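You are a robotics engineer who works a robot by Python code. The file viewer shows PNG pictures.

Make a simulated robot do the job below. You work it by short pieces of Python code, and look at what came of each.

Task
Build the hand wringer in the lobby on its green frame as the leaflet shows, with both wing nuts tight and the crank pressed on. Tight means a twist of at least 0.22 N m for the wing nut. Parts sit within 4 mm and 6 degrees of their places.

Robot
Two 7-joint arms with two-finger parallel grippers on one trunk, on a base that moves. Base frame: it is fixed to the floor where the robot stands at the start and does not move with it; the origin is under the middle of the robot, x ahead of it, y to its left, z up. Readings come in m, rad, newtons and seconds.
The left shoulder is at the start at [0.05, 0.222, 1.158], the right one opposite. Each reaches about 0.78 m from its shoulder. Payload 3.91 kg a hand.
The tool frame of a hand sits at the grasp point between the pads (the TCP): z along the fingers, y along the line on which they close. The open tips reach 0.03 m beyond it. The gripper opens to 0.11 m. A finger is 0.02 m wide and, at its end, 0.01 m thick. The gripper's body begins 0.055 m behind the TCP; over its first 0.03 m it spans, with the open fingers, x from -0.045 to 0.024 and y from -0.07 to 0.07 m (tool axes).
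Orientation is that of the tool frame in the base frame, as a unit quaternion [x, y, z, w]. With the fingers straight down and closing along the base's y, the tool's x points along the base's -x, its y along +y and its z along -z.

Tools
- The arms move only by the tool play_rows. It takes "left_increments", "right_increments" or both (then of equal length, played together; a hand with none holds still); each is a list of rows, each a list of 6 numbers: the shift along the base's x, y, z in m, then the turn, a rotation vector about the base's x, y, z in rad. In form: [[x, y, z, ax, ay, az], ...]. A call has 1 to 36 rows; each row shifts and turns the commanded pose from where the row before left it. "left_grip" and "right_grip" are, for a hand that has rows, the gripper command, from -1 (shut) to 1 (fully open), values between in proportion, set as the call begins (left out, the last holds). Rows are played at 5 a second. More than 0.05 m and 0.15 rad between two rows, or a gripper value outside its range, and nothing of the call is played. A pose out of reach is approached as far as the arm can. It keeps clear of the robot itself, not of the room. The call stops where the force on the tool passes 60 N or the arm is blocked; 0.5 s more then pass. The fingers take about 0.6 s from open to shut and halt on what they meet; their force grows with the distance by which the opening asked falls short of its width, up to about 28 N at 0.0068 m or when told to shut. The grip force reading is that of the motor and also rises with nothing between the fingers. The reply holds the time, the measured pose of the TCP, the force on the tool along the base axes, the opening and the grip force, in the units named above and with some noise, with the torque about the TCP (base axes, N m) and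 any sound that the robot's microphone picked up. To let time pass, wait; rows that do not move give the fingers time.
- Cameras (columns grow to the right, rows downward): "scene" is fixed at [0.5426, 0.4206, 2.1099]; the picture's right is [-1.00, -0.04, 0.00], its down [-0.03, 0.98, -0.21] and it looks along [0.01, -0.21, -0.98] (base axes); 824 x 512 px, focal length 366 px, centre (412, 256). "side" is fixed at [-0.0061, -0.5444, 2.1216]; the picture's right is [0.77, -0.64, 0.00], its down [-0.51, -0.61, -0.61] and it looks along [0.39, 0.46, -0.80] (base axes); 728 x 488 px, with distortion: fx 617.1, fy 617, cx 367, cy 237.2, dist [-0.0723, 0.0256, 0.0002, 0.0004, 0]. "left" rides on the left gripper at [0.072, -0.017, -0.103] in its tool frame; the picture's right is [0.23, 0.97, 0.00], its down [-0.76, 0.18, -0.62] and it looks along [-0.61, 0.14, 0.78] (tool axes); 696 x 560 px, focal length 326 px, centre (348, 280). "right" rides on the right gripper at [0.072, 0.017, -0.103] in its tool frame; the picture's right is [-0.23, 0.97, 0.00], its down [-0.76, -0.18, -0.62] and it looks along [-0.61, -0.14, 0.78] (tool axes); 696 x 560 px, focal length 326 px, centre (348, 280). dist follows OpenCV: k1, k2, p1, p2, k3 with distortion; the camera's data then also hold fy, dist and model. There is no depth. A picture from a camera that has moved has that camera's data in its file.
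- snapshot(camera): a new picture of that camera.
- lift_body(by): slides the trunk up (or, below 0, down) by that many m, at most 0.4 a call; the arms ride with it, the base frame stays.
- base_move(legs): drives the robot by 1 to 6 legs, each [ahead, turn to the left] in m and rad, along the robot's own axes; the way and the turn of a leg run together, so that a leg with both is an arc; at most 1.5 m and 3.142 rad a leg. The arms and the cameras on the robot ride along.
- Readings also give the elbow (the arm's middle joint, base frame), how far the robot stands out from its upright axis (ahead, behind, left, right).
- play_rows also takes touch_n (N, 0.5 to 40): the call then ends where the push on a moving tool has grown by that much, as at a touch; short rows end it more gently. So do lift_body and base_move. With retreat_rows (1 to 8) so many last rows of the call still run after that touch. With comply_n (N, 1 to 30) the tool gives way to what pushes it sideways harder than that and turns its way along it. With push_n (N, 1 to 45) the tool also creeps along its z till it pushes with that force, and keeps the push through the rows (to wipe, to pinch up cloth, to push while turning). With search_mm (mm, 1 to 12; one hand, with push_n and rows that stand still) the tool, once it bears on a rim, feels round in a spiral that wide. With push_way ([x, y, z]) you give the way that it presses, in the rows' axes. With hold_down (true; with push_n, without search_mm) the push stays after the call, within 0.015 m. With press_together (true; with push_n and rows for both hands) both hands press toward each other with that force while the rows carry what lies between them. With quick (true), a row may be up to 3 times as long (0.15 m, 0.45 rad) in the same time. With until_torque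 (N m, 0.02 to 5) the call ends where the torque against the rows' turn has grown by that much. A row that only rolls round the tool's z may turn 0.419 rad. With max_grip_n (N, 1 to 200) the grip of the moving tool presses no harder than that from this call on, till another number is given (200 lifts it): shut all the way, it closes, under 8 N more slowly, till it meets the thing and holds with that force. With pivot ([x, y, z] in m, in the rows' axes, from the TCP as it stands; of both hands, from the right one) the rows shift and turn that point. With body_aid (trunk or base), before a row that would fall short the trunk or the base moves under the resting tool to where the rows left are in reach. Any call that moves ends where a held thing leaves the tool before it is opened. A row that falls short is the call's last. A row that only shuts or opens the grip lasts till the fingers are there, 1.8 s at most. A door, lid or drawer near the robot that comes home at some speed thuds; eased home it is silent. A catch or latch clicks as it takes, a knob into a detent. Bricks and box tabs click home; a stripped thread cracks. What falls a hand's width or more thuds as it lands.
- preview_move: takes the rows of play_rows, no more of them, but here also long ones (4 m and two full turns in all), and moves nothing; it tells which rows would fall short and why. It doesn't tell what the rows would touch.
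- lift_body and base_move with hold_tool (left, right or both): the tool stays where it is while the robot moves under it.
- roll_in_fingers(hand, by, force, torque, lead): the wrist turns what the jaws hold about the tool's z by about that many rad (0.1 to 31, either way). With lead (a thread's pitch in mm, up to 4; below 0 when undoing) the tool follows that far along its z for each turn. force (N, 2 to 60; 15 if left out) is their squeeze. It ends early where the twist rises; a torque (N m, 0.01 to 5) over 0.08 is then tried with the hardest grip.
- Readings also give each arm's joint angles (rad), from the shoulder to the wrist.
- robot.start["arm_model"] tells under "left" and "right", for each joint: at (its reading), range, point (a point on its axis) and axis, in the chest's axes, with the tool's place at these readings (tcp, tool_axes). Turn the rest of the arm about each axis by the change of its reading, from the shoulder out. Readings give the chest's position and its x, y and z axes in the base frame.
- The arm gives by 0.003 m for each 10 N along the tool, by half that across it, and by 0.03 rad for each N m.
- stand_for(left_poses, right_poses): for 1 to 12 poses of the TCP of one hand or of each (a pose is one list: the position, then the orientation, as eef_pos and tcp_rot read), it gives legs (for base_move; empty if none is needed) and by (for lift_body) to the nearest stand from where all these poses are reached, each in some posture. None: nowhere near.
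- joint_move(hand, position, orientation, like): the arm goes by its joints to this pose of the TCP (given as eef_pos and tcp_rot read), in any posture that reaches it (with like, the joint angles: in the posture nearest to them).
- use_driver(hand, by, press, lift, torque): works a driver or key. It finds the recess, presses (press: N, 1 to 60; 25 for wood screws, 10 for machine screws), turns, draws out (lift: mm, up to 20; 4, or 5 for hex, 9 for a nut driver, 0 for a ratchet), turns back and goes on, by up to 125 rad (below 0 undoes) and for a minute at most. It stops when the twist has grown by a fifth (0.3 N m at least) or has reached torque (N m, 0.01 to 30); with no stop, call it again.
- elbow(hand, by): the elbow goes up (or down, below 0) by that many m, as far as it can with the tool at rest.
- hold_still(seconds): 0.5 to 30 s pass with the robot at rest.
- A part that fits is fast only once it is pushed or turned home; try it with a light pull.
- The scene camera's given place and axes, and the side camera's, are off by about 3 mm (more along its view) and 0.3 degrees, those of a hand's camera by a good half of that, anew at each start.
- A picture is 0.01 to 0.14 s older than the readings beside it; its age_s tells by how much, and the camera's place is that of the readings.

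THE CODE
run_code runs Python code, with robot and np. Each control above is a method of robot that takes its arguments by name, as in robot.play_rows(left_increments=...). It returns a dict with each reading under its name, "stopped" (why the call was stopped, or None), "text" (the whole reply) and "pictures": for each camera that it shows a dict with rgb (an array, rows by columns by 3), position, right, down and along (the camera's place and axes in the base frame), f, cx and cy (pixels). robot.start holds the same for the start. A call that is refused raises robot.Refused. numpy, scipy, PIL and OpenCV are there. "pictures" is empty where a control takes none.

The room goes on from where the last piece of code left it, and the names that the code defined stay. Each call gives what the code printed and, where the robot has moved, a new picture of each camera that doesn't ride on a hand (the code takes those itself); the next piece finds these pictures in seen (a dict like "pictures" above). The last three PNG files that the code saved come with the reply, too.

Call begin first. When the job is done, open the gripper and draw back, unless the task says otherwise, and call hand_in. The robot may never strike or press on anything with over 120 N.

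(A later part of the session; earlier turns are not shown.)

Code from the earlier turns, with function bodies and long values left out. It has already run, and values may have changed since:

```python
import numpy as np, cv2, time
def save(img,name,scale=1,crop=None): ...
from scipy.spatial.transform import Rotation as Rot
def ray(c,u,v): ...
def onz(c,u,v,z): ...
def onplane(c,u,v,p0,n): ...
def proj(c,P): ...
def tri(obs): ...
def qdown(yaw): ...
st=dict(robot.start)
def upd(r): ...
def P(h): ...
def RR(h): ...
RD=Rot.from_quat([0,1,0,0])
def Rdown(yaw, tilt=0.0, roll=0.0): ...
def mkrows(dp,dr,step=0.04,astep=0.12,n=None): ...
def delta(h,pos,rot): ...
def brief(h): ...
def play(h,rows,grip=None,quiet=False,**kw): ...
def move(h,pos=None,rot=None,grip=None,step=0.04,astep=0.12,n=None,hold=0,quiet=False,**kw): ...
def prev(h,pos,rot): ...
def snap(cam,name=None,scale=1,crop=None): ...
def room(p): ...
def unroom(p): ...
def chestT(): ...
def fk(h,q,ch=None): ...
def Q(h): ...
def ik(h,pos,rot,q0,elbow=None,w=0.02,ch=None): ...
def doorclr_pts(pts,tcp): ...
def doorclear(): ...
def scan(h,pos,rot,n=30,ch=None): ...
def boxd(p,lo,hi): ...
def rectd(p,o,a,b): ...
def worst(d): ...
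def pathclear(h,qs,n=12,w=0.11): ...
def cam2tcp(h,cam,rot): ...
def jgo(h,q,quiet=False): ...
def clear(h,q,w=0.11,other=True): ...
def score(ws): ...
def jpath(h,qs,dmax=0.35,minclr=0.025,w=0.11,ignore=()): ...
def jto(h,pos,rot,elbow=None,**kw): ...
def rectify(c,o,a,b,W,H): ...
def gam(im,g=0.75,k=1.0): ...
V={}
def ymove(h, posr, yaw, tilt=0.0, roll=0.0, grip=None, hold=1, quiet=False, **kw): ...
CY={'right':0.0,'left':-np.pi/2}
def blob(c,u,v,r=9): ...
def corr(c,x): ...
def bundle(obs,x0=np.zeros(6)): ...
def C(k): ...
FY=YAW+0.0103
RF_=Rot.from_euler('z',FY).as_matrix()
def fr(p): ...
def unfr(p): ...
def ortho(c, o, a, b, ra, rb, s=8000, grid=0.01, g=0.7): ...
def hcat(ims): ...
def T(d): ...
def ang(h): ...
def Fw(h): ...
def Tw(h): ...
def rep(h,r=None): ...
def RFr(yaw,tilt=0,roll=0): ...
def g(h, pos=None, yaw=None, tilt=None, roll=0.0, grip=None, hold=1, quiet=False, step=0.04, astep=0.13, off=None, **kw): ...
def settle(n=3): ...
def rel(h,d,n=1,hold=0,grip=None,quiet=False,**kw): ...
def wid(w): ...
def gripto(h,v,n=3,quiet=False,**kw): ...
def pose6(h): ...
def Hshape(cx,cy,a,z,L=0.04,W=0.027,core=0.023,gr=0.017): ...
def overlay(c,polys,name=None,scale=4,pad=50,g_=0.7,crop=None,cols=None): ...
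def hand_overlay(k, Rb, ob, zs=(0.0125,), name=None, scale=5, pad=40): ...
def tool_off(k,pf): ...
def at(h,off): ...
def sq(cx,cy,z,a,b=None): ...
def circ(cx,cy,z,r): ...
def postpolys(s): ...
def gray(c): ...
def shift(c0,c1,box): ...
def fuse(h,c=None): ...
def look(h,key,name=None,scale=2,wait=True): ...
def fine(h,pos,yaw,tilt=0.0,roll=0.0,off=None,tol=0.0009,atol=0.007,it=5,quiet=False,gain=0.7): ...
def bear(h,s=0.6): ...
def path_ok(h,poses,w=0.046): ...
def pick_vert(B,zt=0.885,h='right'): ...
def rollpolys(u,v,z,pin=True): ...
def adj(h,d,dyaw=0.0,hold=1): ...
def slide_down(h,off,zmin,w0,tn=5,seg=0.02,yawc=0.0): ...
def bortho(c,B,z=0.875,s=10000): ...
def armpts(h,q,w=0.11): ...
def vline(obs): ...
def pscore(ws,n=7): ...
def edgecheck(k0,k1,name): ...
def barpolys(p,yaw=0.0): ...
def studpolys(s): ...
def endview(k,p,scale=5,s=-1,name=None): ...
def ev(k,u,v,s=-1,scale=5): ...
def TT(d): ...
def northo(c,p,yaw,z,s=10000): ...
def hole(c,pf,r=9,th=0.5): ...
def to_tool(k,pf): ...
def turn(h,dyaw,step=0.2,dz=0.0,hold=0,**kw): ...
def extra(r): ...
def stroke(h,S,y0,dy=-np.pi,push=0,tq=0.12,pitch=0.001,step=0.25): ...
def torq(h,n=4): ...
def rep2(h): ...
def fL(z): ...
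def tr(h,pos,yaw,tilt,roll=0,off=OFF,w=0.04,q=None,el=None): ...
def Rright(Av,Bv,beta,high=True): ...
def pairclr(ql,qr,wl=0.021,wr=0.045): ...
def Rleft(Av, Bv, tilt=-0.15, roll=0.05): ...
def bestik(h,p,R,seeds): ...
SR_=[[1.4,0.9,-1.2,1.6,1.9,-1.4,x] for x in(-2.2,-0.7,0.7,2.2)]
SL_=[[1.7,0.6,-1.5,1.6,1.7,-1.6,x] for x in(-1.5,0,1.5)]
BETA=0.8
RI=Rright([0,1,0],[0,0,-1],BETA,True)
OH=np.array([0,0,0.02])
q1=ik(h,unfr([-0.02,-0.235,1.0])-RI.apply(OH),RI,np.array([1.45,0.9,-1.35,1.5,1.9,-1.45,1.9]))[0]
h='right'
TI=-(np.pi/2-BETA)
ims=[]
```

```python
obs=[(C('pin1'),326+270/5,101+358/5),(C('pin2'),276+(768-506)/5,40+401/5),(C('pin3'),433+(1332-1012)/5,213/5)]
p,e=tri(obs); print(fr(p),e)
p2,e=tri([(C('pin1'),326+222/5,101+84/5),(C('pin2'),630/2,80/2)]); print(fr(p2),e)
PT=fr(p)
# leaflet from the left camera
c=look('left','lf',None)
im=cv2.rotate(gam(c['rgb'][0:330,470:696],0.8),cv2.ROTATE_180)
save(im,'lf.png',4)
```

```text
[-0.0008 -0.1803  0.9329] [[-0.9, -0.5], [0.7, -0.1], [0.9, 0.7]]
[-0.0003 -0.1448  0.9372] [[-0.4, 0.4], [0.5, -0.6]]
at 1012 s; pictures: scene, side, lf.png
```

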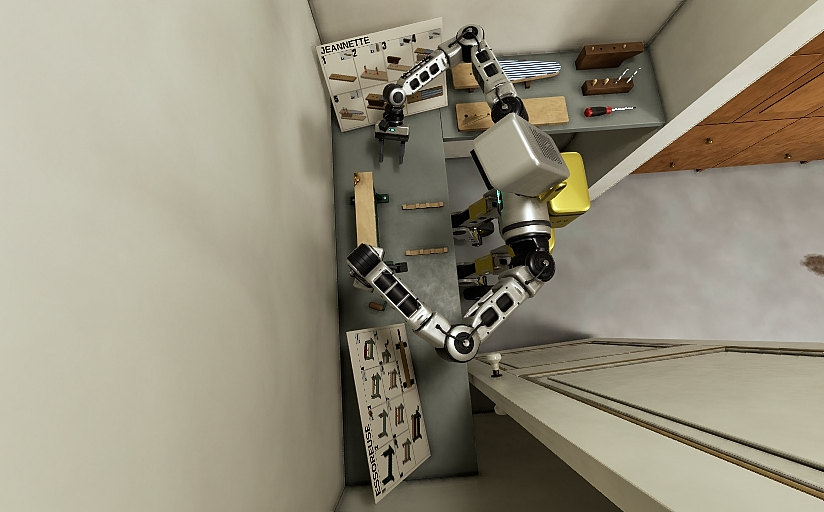

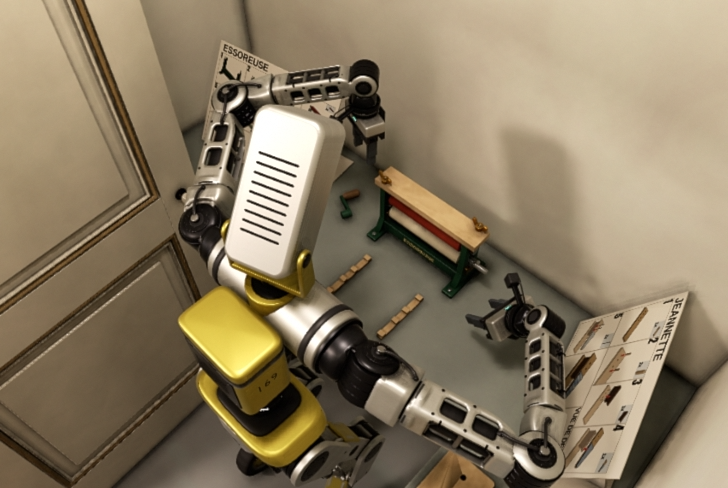

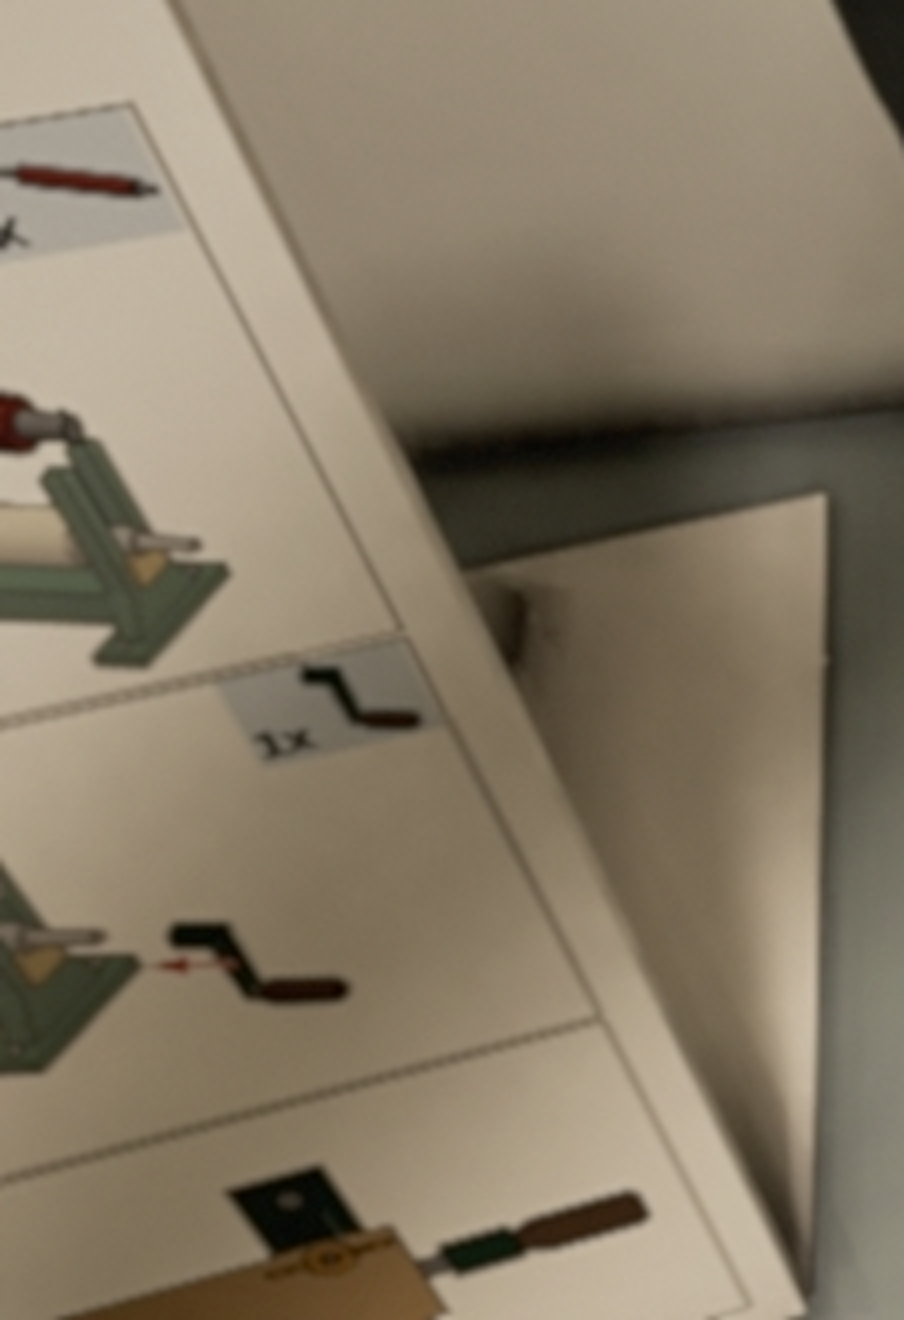

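```python
h='left'
GP=np.array([-0.0054,0.2626,0.8605]); YL=-0.385; TL=-0.13; RLr=0.03; OL=np.array([0,0,0.023])
wps=[[-0.008,0.215,1.06],[-0.008,0.235,0.98],[-0.006,0.245,0.93],[-0.0054,0.2626,0.895],GP]
q=Q(h)
for a,b in zip(wps[:-1],wps[1:]):
    for s in (0,0.33,0.66,1):
        p=np.array(a)*(1-s)+np.array(b)*s
        q,ep,er,pts,d=tr(h,p,YL,TL,RLr,OL,0.04,q)
        print(np.round(p,3),{k:d[k] for k in('door','knob','leaf','frame','wall')})
g(h,wps[0],YL,TL,RLr,grip=wid(0.040),off=OL)
print(clear(h,Q(h),0.04))
g(h,wps[1],YL,TL,RLr,off=OL,step=0.02,touch_n=4)
print(clear(h,Q(h),0.04))
c=look(h,'ck2','ck2.png')
```

```text
[-0.008  0.215  1.06 ] {'door': 0.079, 'knob': 0.172, 'leaf': 0.074, 'frame': 0.055, 'wall': 0.059}
[-0.008  0.222  1.034] {'door': 0.072, 'knob': 0.165, 'leaf': 0.06, 'frame': 0.054, 'wall': 0.059}
[-0.008  0.228  1.007] {'door': 0.066, 'knob': 0.157, 'leaf': 0.047, 'frame': 0.052, 'wall': 0.059}
[-0.008  0.235  0.98 ] {'door': 0.061, 'knob': 0.149, 'leaf': 0.035, 'frame': 0.032, 'wall': 0.06}
[-0.008  0.235  0.98 ] {'door': 0.061, 'knob': 0.149, 'leaf': 0.035, 'frame': 0.032, 'wall': 0.06}
[-0.007  0.238  0.964] {'door': 0.06, 'knob': 0.144, 'leaf': 0.03, 'frame': 0.025, 'wall': 0.059}
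[-0.007  0.242  0.947] {'door': 0.059, 'knob': 0.14, 'leaf': 0.026, 'frame': 0.023, 'wall': 0.058}
[-0.006  0.245  0.93 ] {'door': 0.058, 'knob': 0.136, 'leaf': 0.023, 'frame': 0.026, 'wall': 0.058}
[-0.006  0.245  0.93 ] {'door': 0.058, 'knob': 0.136, 'leaf': 0.023, 'frame': 0.026, 'wall': 0.058}
[-0.006  0.251  0.918] {'door': 0.056, 'knob': 0.132, 'leaf': 0.02, 'frame': 0.032, 'wall': 0.057}
[-0.006  0.257  0.907] {'door': 0.053, 'knob': 0.128, 'leaf': 0.019, 'frame': 0.038, 'wall': 0.057}
[-0.005  0.263  0.895] {'door': 0.051, 'knob': 0.124, 'leaf': 0.02, 'frame': 0.044, 'wall': 0.057}
[-0.005  0.263  0.895] {'door': 0.051, 'knob': 0.124, 'leaf': 0.02, 'frame': 0.044, 'wall': 0.057}
[-0.005  0.263  0.884] {'door': 0.052, 'knob': 0.121, 'leaf': 0.024, 'frame': 0.044, 'wall': 0.057}
[-0.005  0.263  0.872] {'door': 0.054, 'knob': 0.118, 'leaf': 0.029, 'frame': 0.044, 'wall': 0.057}
[-0.005  0.263  0.86 ] {'door': 0.055, 'knob': 0.115, 'leaf': 0.029, 'frame': 0.044, 'wall': 0.057}
left fr p=[-0.0056  0.2121  1.0823] ang=[-0.382 -0.127  0.032] F=[-0.2 -0.8  0.9] T=[-0.05 -0.01 -0.01] w=0.0399 gf=0.0 stop=None clr=('frame', 0.053)
{'door': 0.081, 'knob': 0.173, 'wall': 0.058, 'rwall': 0.824, 'lwall': 0.337, 'table': 0.195, 'leaf': 0.076, 'leafJ': 0.607, 'frame': 0.053, 'other': 0.389, 'head': 0.242}
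left fr p=[-0.0052  0.2323  1.0047] ang=[-0.388 -0.126  0.034] F=[-0.  -0.3  0.4] T=[-0.02  0.    0.01] w=0.0399 gf=0.0 stop=None clr=('frame', 0.032)
{'door': 0.062, 'knob': 0.149, 'wall': 0.059, 'rwall': 0.846, 'lwall': 0.317, 'table': 0.115, 'leaf': 0.036, 'leafJ': 0.595, 'frame': 0.032, 'other': 0.404, 'head': 0.257}
at 1017 s; pictures: scene, side, ck2.png
```

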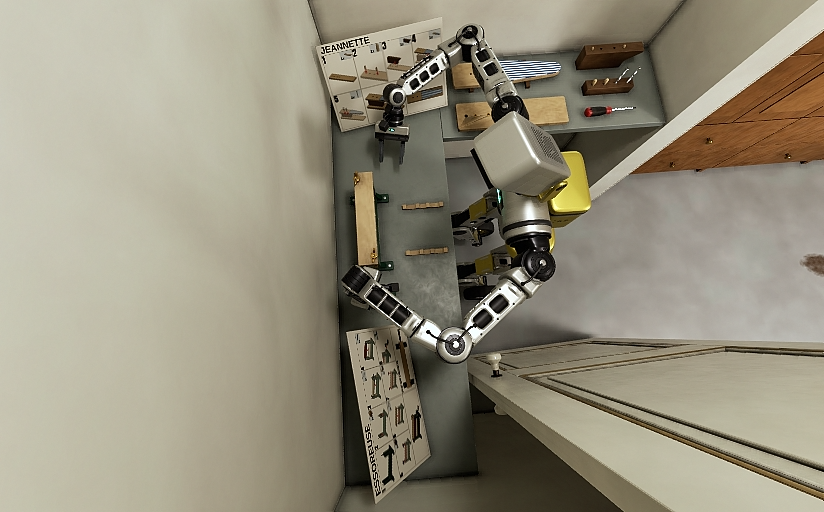

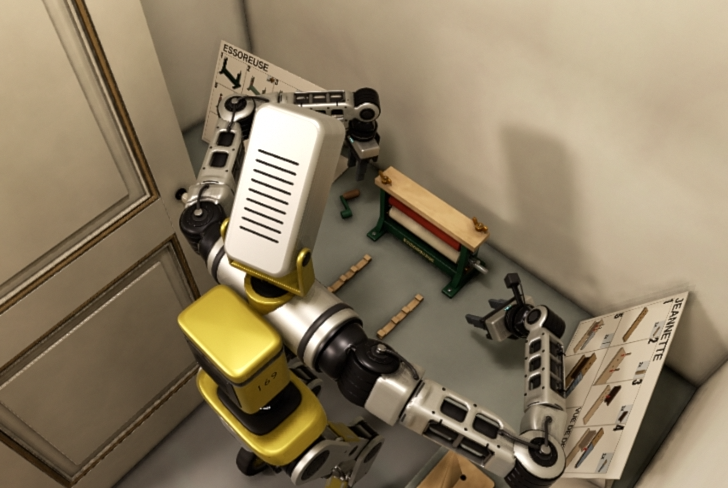

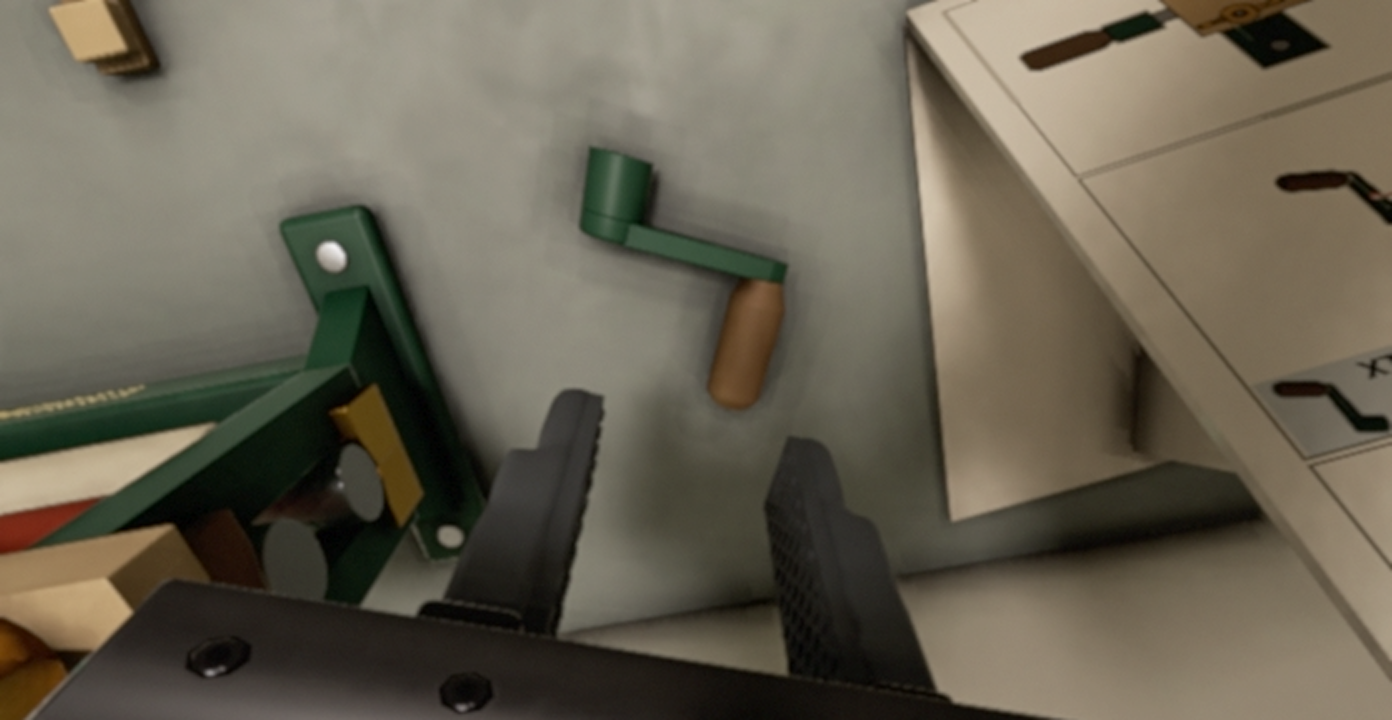

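```python
h='left'
r=g(h,wps[2],YL,TL,RLr,off=OL,step=0.012,touch_n=3)
if not r['stopped']: r=g(h,[-0.0054,0.2615,0.893],YL,TL,RLr,off=OL,step=0.008,touch_n=3)
c=look(h,'ck3','ck3.png')
print(at(h,OL),clear(h,Q(h),0.04))
Ay=np.array([np.cos(YL),np.sin(YL),0]); By=np.array([-np.sin(YL),np.cos(YL),0])
ims=[ortho(C(k),GP,By,Ay,(-0.075,0.025),(-0.055,0.035),7000,grid=0.005) for k in('ck2','ck3')]
save(hcat(ims),'ck3o.png',1)
```

```text
left fr p=[-0.0044  0.245   0.951 ] ang=[-0.382 -0.127  0.032] F=[-0.4  0.5 -0.5] T=[-0.03 -0.01  0.  ] w=0.0399 gf=0.0 stop=None clr=('leaf', 0.024)
left fr p=[-0.0024  0.262   0.9151] ang=[-0.382 -0.127  0.032] F=[ 0.  -0.6 -1. ] T=[0.04 0.01 0.03] w=0.0399 gf=0.0 stop=None clr=('leaf', 0.021)
[-0.0057  0.263   0.8927] {'door': 0.052, 'knob': 0.124, 'wall': 0.057, 'rwall': 0.873, 'lwall': 0.308, 'table': 0.028, 'leaf': 0.021, 'leafJ': 0.598, 'frame': 0.043, 'other': 0.407, 'head': 0.263}
at 1022 s; pictures: scene, side, ck3.png, ck3o.png
```

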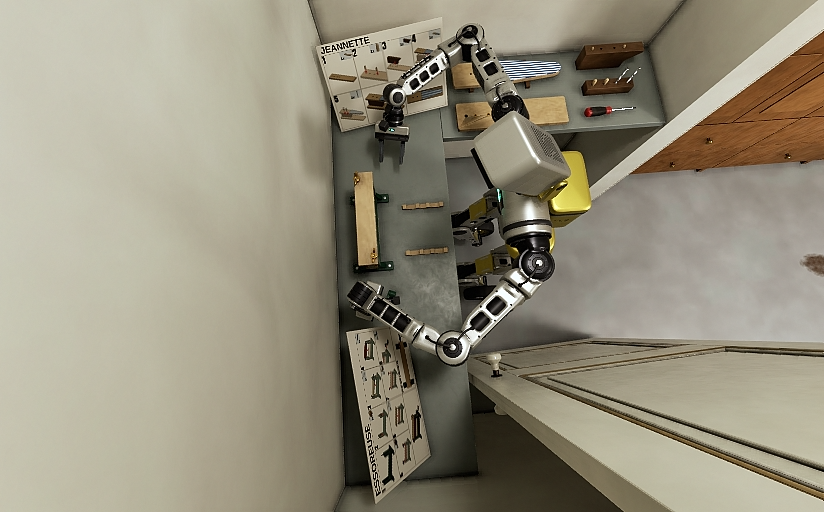

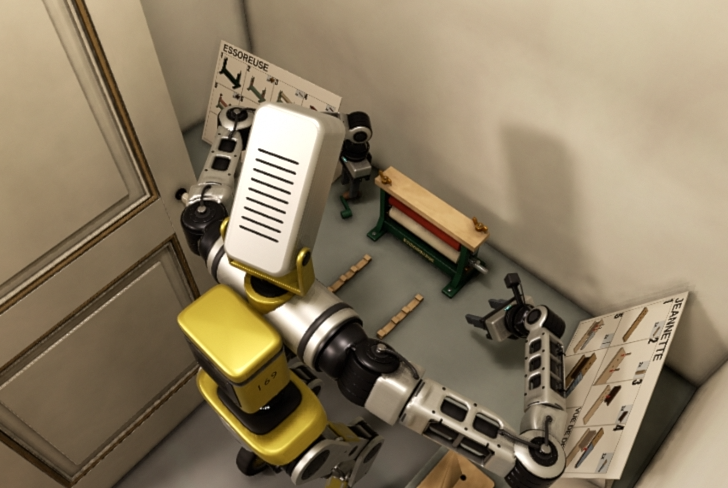

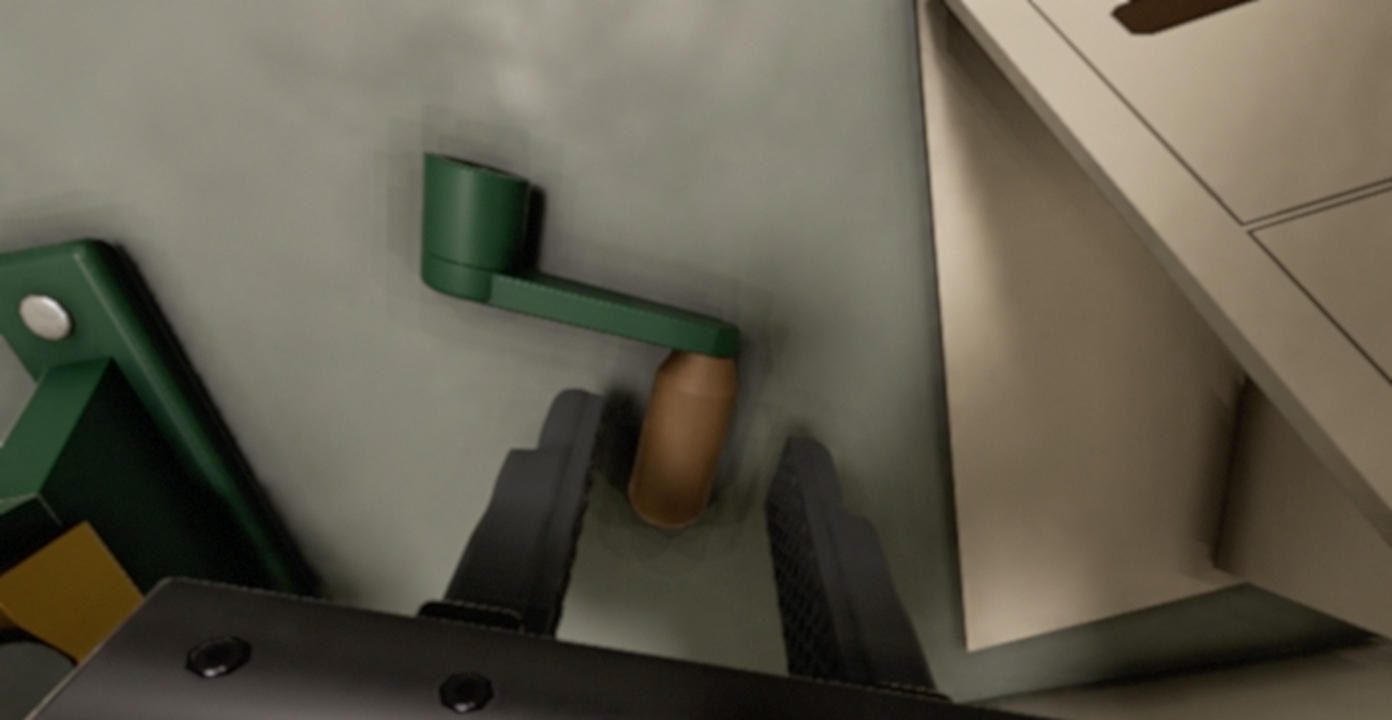

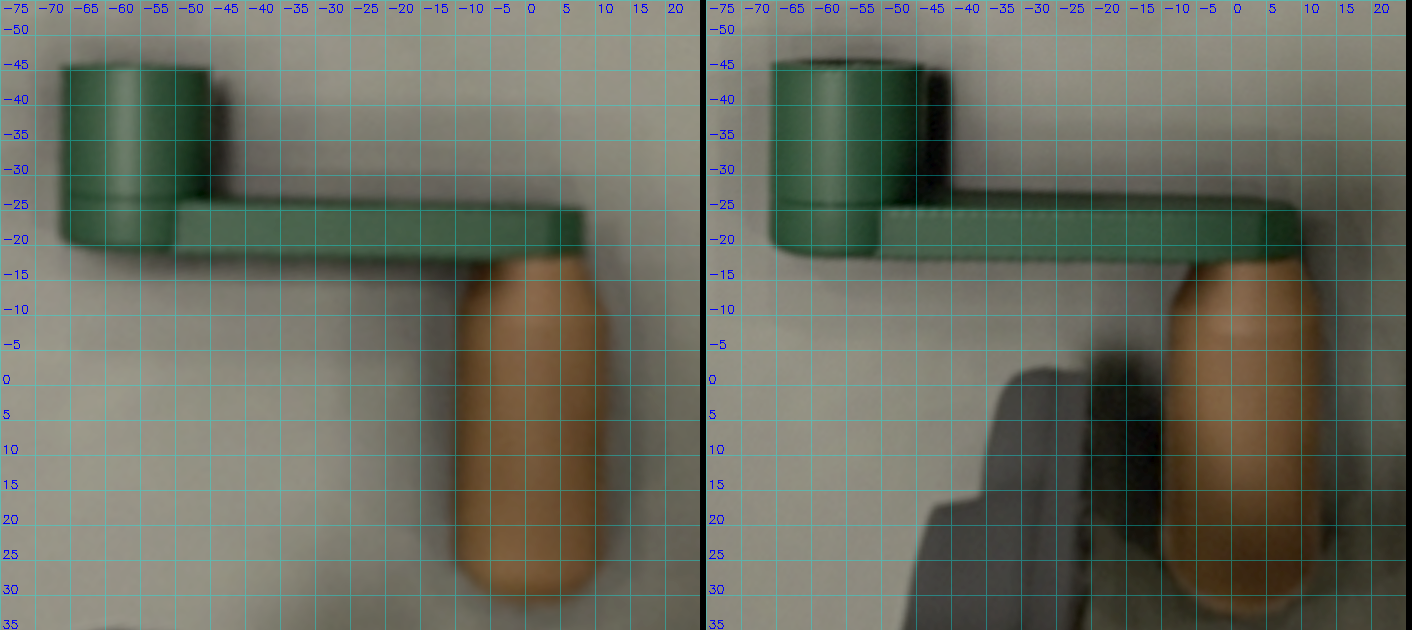

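```python
h='left'
GP2=GP+0.0013*By+0.001*Ay; GP2[2]=0.8612; YL=-0.40
fine(h,GP2+[0,0,0.025],YL,TL,RLr,off=OL,it=2)
r=g(h,GP2,YL,TL,RLr,off=OL,step=0.005,touch_n=3)
print(at(h,OL),bear(h))
c=look(h,'ck4',None)
gripto(h,-1,7,max_grip_n=8)
print(bear(h))
gripto(h,-1,4,max_grip_n=200)
print(bear(h),at(h,OL))
c=look(h,'ck5','ck5.png')
rel(h,[0,0,0.02],n=5,hold=1)
print(bear(h))
c=look(h,'ck6','ck6.png')
```

```text
fine 2 [-1.61  1.26 -1.15] 0.0063
left fr p=[-0.0022  0.2625  0.8834] ang=[-0.4   -0.128  0.034] F=[-0.2 -0.2 -0.8] T=[ 0.01 -0.01  0.  ] w=0.0399 gf=0.1 stop=None clr=('table', -0.004)
[-0.0046  0.2644  0.8606] [-0.1927  0.0733 -0.07  ]
left fr p=[-0.0021  0.2625  0.8833] ang=[-0.4   -0.128  0.034] F=[-0.3  0.3  0.9] T=[-0.   -0.01  0.02] w=0.0215 gf=6.3 stop=None clr=('table', -0.004)
[-0.0059 -0.0497 -0.02  ]
left fr p=[-0.0021  0.2625  0.8833] ang=[-0.4   -0.128  0.034] F=[-0.4 -0.8  0.5] T=[ 0.02 -0.01  0.05] w=0.0208 gf=26.3 stop=None clr=('table', -0.004)
[-0.131  -0.0851  0.29  ] [-0.0045  0.2644  0.8605]
left fr p=[-0.0023  0.2622  0.9035] ang=[-0.4   -0.128  0.034] F=[-0.8  0.6 -0.7] T=[ 0.01 -0.04 -0.01] w=0.0208 gf=26.8 stop=None clr=('table', 0.016)
[ 0.3198  0.2339 -1.04  ]
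at 1034 s; pictures: scene, side, ck5.png, ck6.png
```

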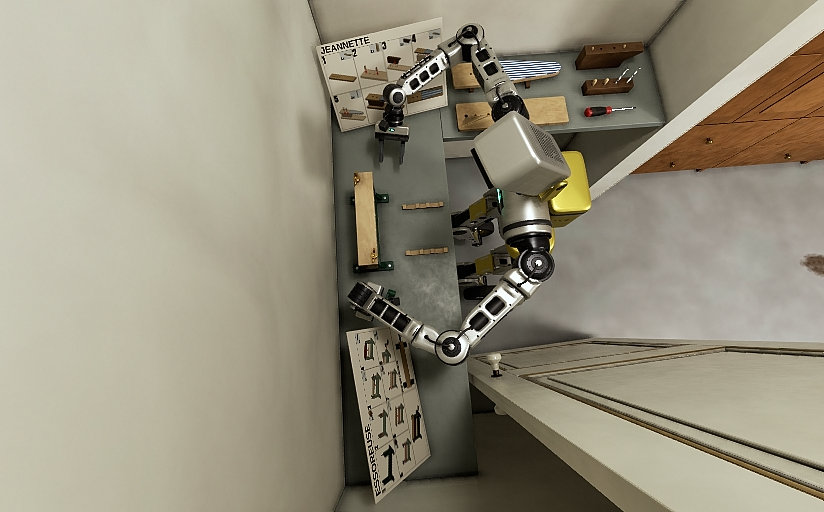

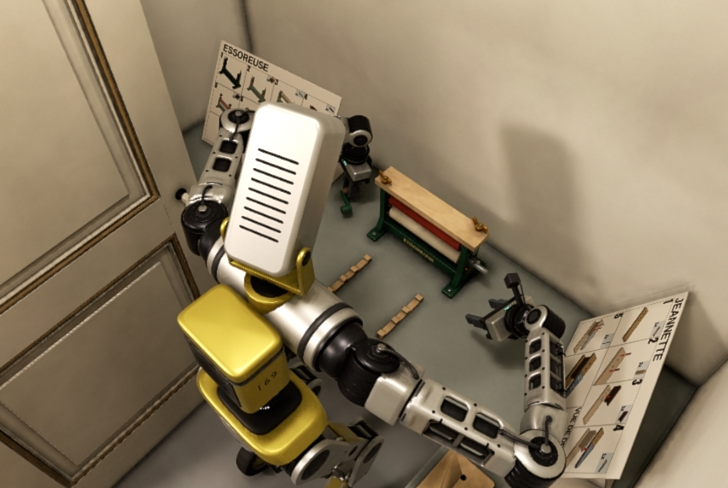

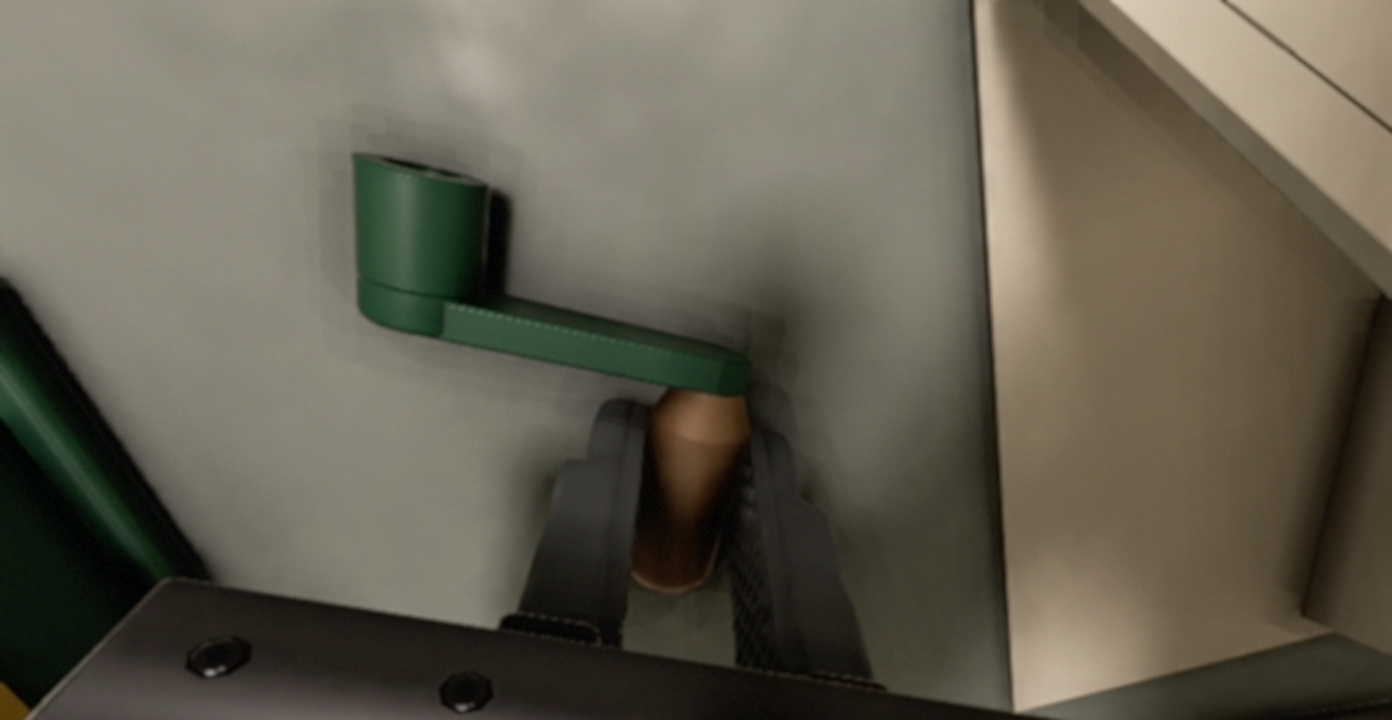

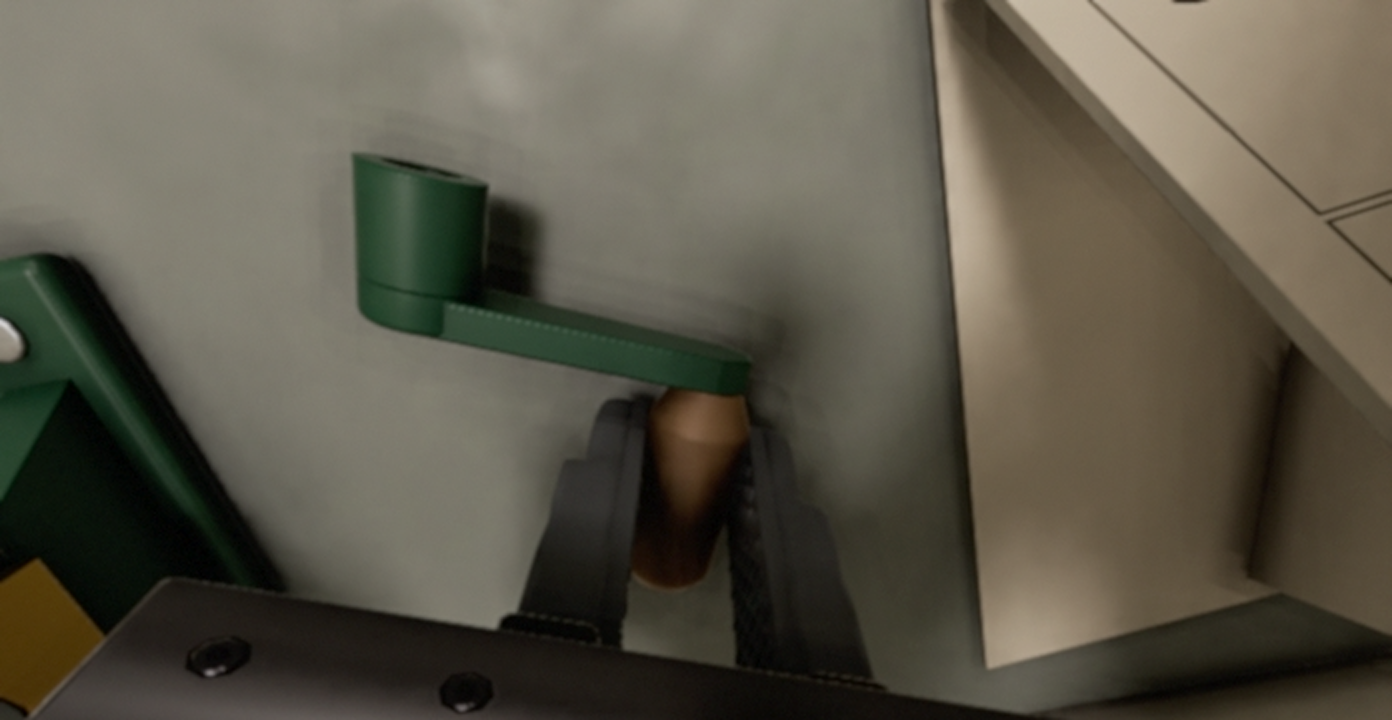

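```python
h='left'
Ay=np.array([np.cos(YL),np.sin(YL),0]); By=np.array([-np.sin(YL),np.cos(YL),0])
G5=np.array([-0.0045,0.2644,0.861])
save(ortho(C('ck5'),G5,By,Ay,(-0.075,0.025),(-0.055,0.035),9000,grid=0.005),'ck5o.png',1)
r=g(h,[-0.0054,0.2615,0.895],YL,TL,RLr,off=OL,step=0.008,touch_n=4,quiet=True)
r=g(h,wps[2],YL,TL,RLr,off=OL,step=0.01,touch_n=4)
if not r['stopped']: r=g(h,wps[1],YL,TL,RLr,off=OL,step=0.012,touch_n=4)
if not r['stopped']: r=g(h,[-0.008,0.215,1.085],YL,TL,RLr,off=OL,step=0.02)
c=look(h,'ck7','ck7.png')
```

```text
left fr p=[-0.0021  0.2436  0.9514] ang=[-0.4   -0.134  0.032] F=[-0.9  0.7 -1.5] T=[-0.01 -0.05  0.  ] w=0.0208 gf=26.4 stop=None clr=('leaf', 0.024)
left fr p=[-0.0073  0.2338  1.0032] ang=[-0.4   -0.124  0.035] F=[-0.6 -0.4 -0.4] T=[-0.03  0.03  0.02] w=0.0208 gf=26.6 stop=None clr=('frame', 0.033)
left fr p=[-0.0051  0.2131  1.1059] ang=[-0.4   -0.132  0.032] F=[-0.3 -0.3 -0.1] T=[-0.01  0.   -0.01] w=0.0208 gf=26.2 stop=None clr=('wall', 0.06)
at 1042 s; pictures: scene, side, ck5o.png, ck7.png
```

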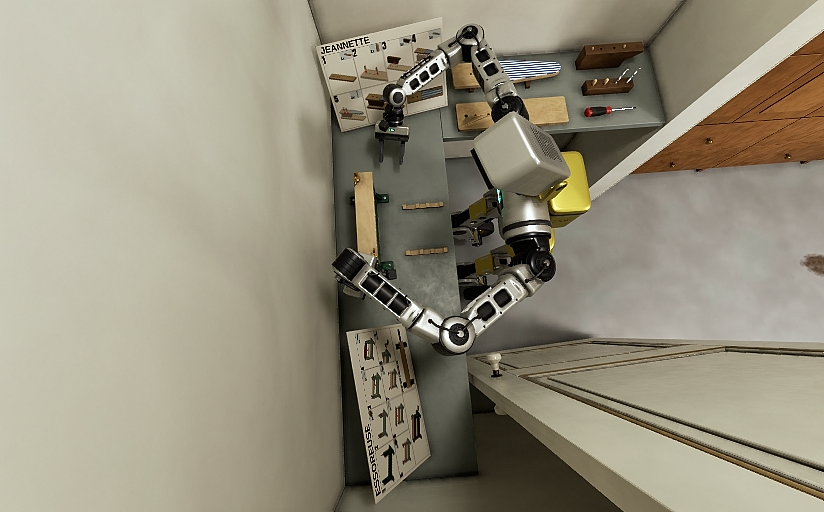

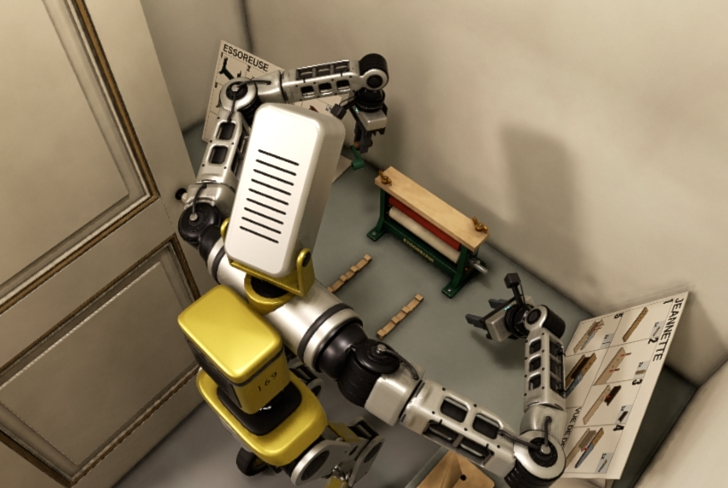

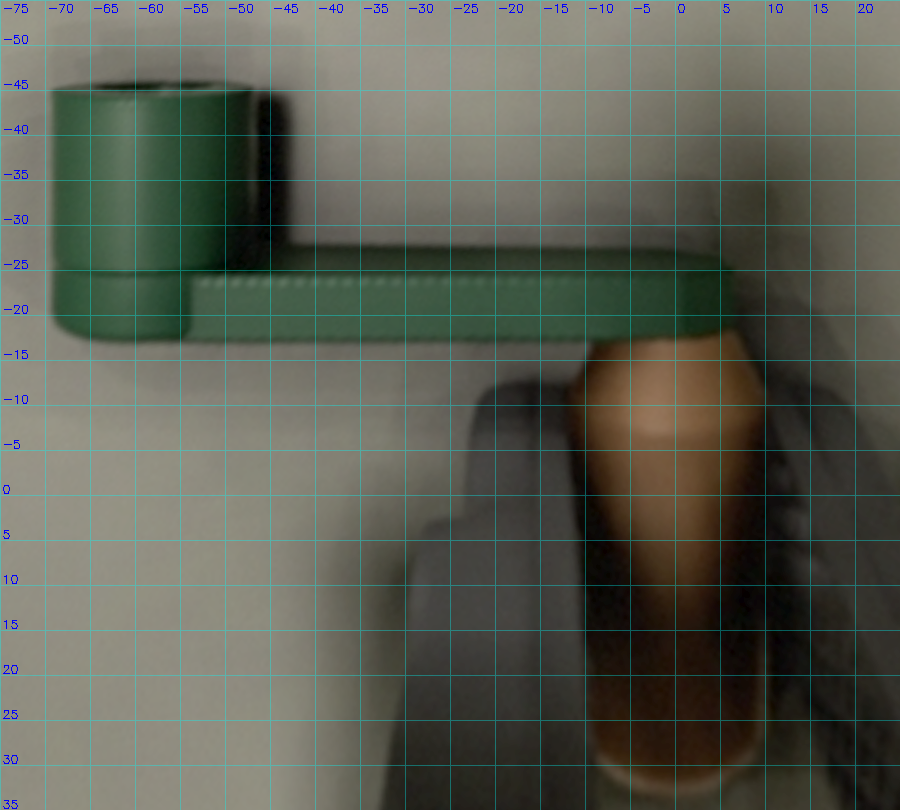

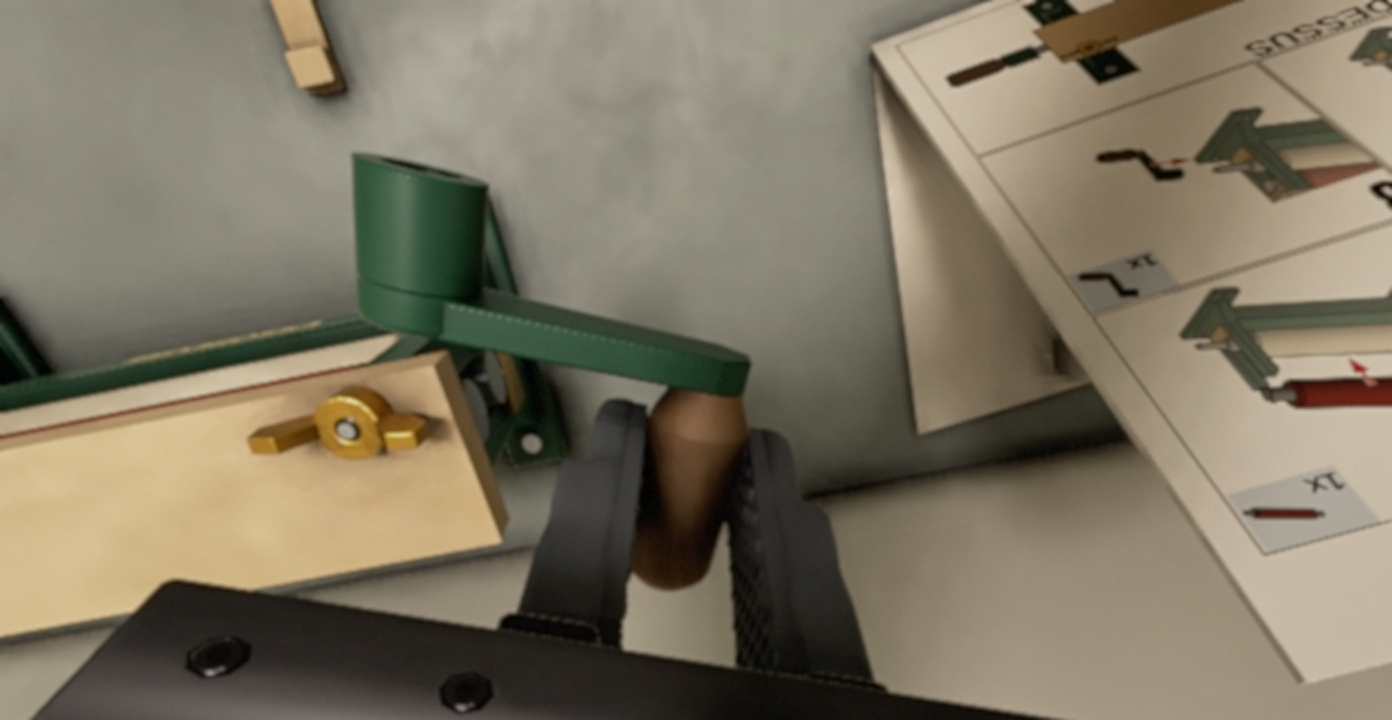

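```python
HC_L=tool_off('ck5',G5-0.032*Ay-0.058*By); R5=V['ck5']['R']
A_L=R5.inv().apply(RF_@(-Ay)); B_L=R5.inv().apply(RF_@By)
print(HC_L,A_L,B_L)
def ypr(R,near=0):
    e=(R*RD.inv()).as_euler('ZYX'); y=e[0]-FY; y+=2*np.pi*np.round((near-y)/(2*np.pi)); return np.array([y,-e[1],e[2]])
def Rfit(Av,Bv,a,b): return Rot.align_vectors([RF_@Av,RF_@Bv],[a,b])[0]
HH=np.array([-0.16,0.04,1.04]); ad=np.radians(140); th=0.3
Av=np.array([np.cos(ad),np.sin(ad),0]); Bv=np.array([np.sin(ad),-np.cos(ad),0])*np.cos(th)+np.array([0,0,-np.sin(th)])
RLh=Rfit(Av,Bv,A_L,B_L); yl=ypr(RLh,-0.7); print(yl)
ql,ep,er,_=ik('left',unfr(HH)-RLh.apply(HC_L),RLh,Q('left')); print(ql,ep,clear('left',ql,0.021,False))
RRh=Rright(Av,Bv,BETA,True); zr=RRh.apply([0,0,1])
qr0,ep,er,_=ik('right',unfr(HH)-RRh.apply(OH)-0.09*zr,RRh,np.array([1.1,0.95,-1.35,2.2,2.1,-0.5,0.8])); print(qr0,ep,clear('right',qr0,0.045,False))
qr1,ep,er,_=ik('right',unfr(HH)-RRh.apply(OH),RRh,qr0); print(qr1,ep,clear('right',qr1,0.045,False),pairclr(ql,qr1))
print(ypr(RRh), Q('right'))
```

```text
[ 0.032  -0.057   0.0245] [ 0.9915 -0.0026  0.1303] [-0.0018  0.9994  0.0339]
[-0.7352 -0.1253 -0.2683]
[ 1.7396  0.4989 -1.5887  1.6411  2.0189 -1.6232  0.451 ] 4.380026403372427e-07 {'door': 0.127, 'knob': 0.18, 'wall': 0.122, 'rwall': 0.691, 'lwall': 0.375, 'table': 0.154, 'leaf': 0.175, 'leafJ': 0.497, 'frame': 0.039, 'head': 0.189}
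[ 1.0085  1.0559 -1.1261  2.1059  2.4693 -0.7551  0.5802] 8.124785904180335e-07 {'door': 0.543, 'knob': 0.496, 'wall': 0.206, 'rwall': 0.149, 'lwall': 0.812, 'table': 0.146, 'leaf': 0.39, 'leafJ': 0.05, 'frame': 0.068, 'head': 0.124}
[ 1.1191  0.8085 -1.3372  2.1021  2.2363 -0.5103  0.7694] 8.942168205317144e-07 {'door': 0.457, 'knob': 0.411, 'wall': 0.215, 'rwall': 0.198, 'lwall': 0.725, 'table': 0.127, 'leaf': 0.309, 'leafJ': 0.074, 'frame': 0.067, 'head': 0.103} (0.017, 26, 28)
[ 0.0499 -0.2074  1.3524] [ 1.059  1.339 -1.258  1.911  2.07  -0.962  2.072]
at 1042 s; pictures: none, as the robot has not moved
```

```python
def gR(h,pos,R,off=None,grip=None,step=0.03,astep=0.12,hold=1,quiet=False,**kw):
    off=np.zeros(3) if off is None else np.array(off,float)
    R0=RR(h); p0=P(h)+R0.apply(off); p1=unfr(pos); dr=(R*R0.inv()).as_rotvec()
    n=int(max(1,np.ceil(np.linalg.norm(p1-p0)/step),np.ceil(np.linalg.norm(dr)/astep)))
    rows=[];pp=P(h)
    for i in range(n):
        s=(i+1)/n; Rn=Rot.from_rotvec(dr*s)*R0; pn=p0+(p1-p0)*s-Rn.apply(off)
        rows.append(list(map(float,np.r_[pn-pp,dr/n]))); pp=pn
    rows+=[[0.0]*6]*hold
    while rows:
        r=play(h,rows[:36],grip,True,**kw); rows=rows[36:]
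        if r['stopped']: break
    if not quiet or r['stopped'] or 'reach' in r['text']: rep(h,r)
    return r
def fineR(h,pos,R,off=None,tol=0.0008,atol=0.007,it=4,gain=0.7,quiet=False):
    o=np.zeros(3) if off is None else np.array(off,float)
    for i in range(it+1):
        p,Rm=fuse(h); e=np.array(pos)-fr(p+Rm.apply(o)); dr=(R*Rm.inv()).as_rotvec(); ea=np.linalg.norm(dr)
        if (np.abs(e).max()<tol and ea<atol) or i==it: break
        if ea<atol: dr=dr*0
        dp=RF_@e*gain-np.cross(dr*gain,Rm.apply(o))
        play(h,mkrows(dp,dr*gain)+[[0.0]*6]*2,None,True)
    st[h+'_eef_pos']=p; st[h+'_tcp_rot']=Rm.as_quat()
    if not quiet: print('fine',i,np.round(e*1000,2),round(ea,4))
h='left'
g(h,[-0.02,0.15,1.10],-0.5,TL,RLr,off=OL,step=0.02)
print(at(h,HC_L))
gR(h,[-0.14,0.06,1.09],RLh,HC_L,step=0.02)
gR(h,HH,RLh,HC_L,step=0.02)
print(at(h,HC_L),clear(h,Q(h),0.021))
h='right'
gripto(h,wid(0.045),2,quiet=True)
qm=(Q(h)+qr0)/2
ok=jpath(h,[qr0],w=0.045)
print(at(h,OH),clear(h,Q(h),0.045))
cl=look('left','ho_l1','ho_l1.png'); cr=look('right','ho_r1','ho_r1.png')
```

```text
left fr p=[-0.0191  0.1478  1.1256] ang=[-0.5   -0.125  0.025] F=[-1.   0.1 -0.9] T=[ 0.01 -0.01  0.  ] w=0.0208 gf=26.5 stop=None clr=('frame', 0.062)
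[-0.0769  0.1151  1.1039]
left fr p=[-0.0726  0.084   1.0935] ang=[-0.737 -0.125 -0.272] F=[ 0.6  0.2 -0.5] T=[ 0.02 -0.   -0.01] w=0.0208 gf=26.7 stop=None clr=('frame', 0.041)
left fr p=[-0.0934  0.0636  1.0449] ang=[-0.735 -0.13  -0.263] F=[-0.1 -0.8 -1.4] T=[ 0.03 -0.01  0.01] w=0.0208 gf=27.4 stop=None clr=('frame', 0.039)
[-0.159   0.0401  1.0403] {'door': 0.127, 'knob': 0.186, 'wall': 0.121, 'rwall': 0.69, 'lwall': 0.377, 'table': 0.155, 'leaf': 0.182, 'leafJ': 0.497, 'frame': 0.038, 'other': 0.243, 'head': 0.188}
plan 5 steps, least clearance ('frame', 0.027)
right: p=[ 0.5636 -0.0092  1.0621] ypr=[0.1718 0.2077 1.3514] F=[-0.1 -0.6 -0.4] T=[-0.02 -0.01  0.  ] w=0.0449 gf=0.0 elb=[ 0.4504 -0.4338  1.0752] stop=None [ 0.951  1.037 -1.061  2.098  2.428 -0.782  0.609] ('other', 0.04)
[-0.149  -0.0474  1.0578] {'door': 0.542, 'knob': 0.496, 'wall': 0.204, 'rwall': 0.153, 'lwall': 0.812, 'table': 0.145, 'leaf': 0.388, 'leafJ': 0.048, 'frame': 0.066, 'other': 0.04, 'head': 0.125}
at 1053 s; pictures: scene, side, ho_l1.png, ho_r1.png
```

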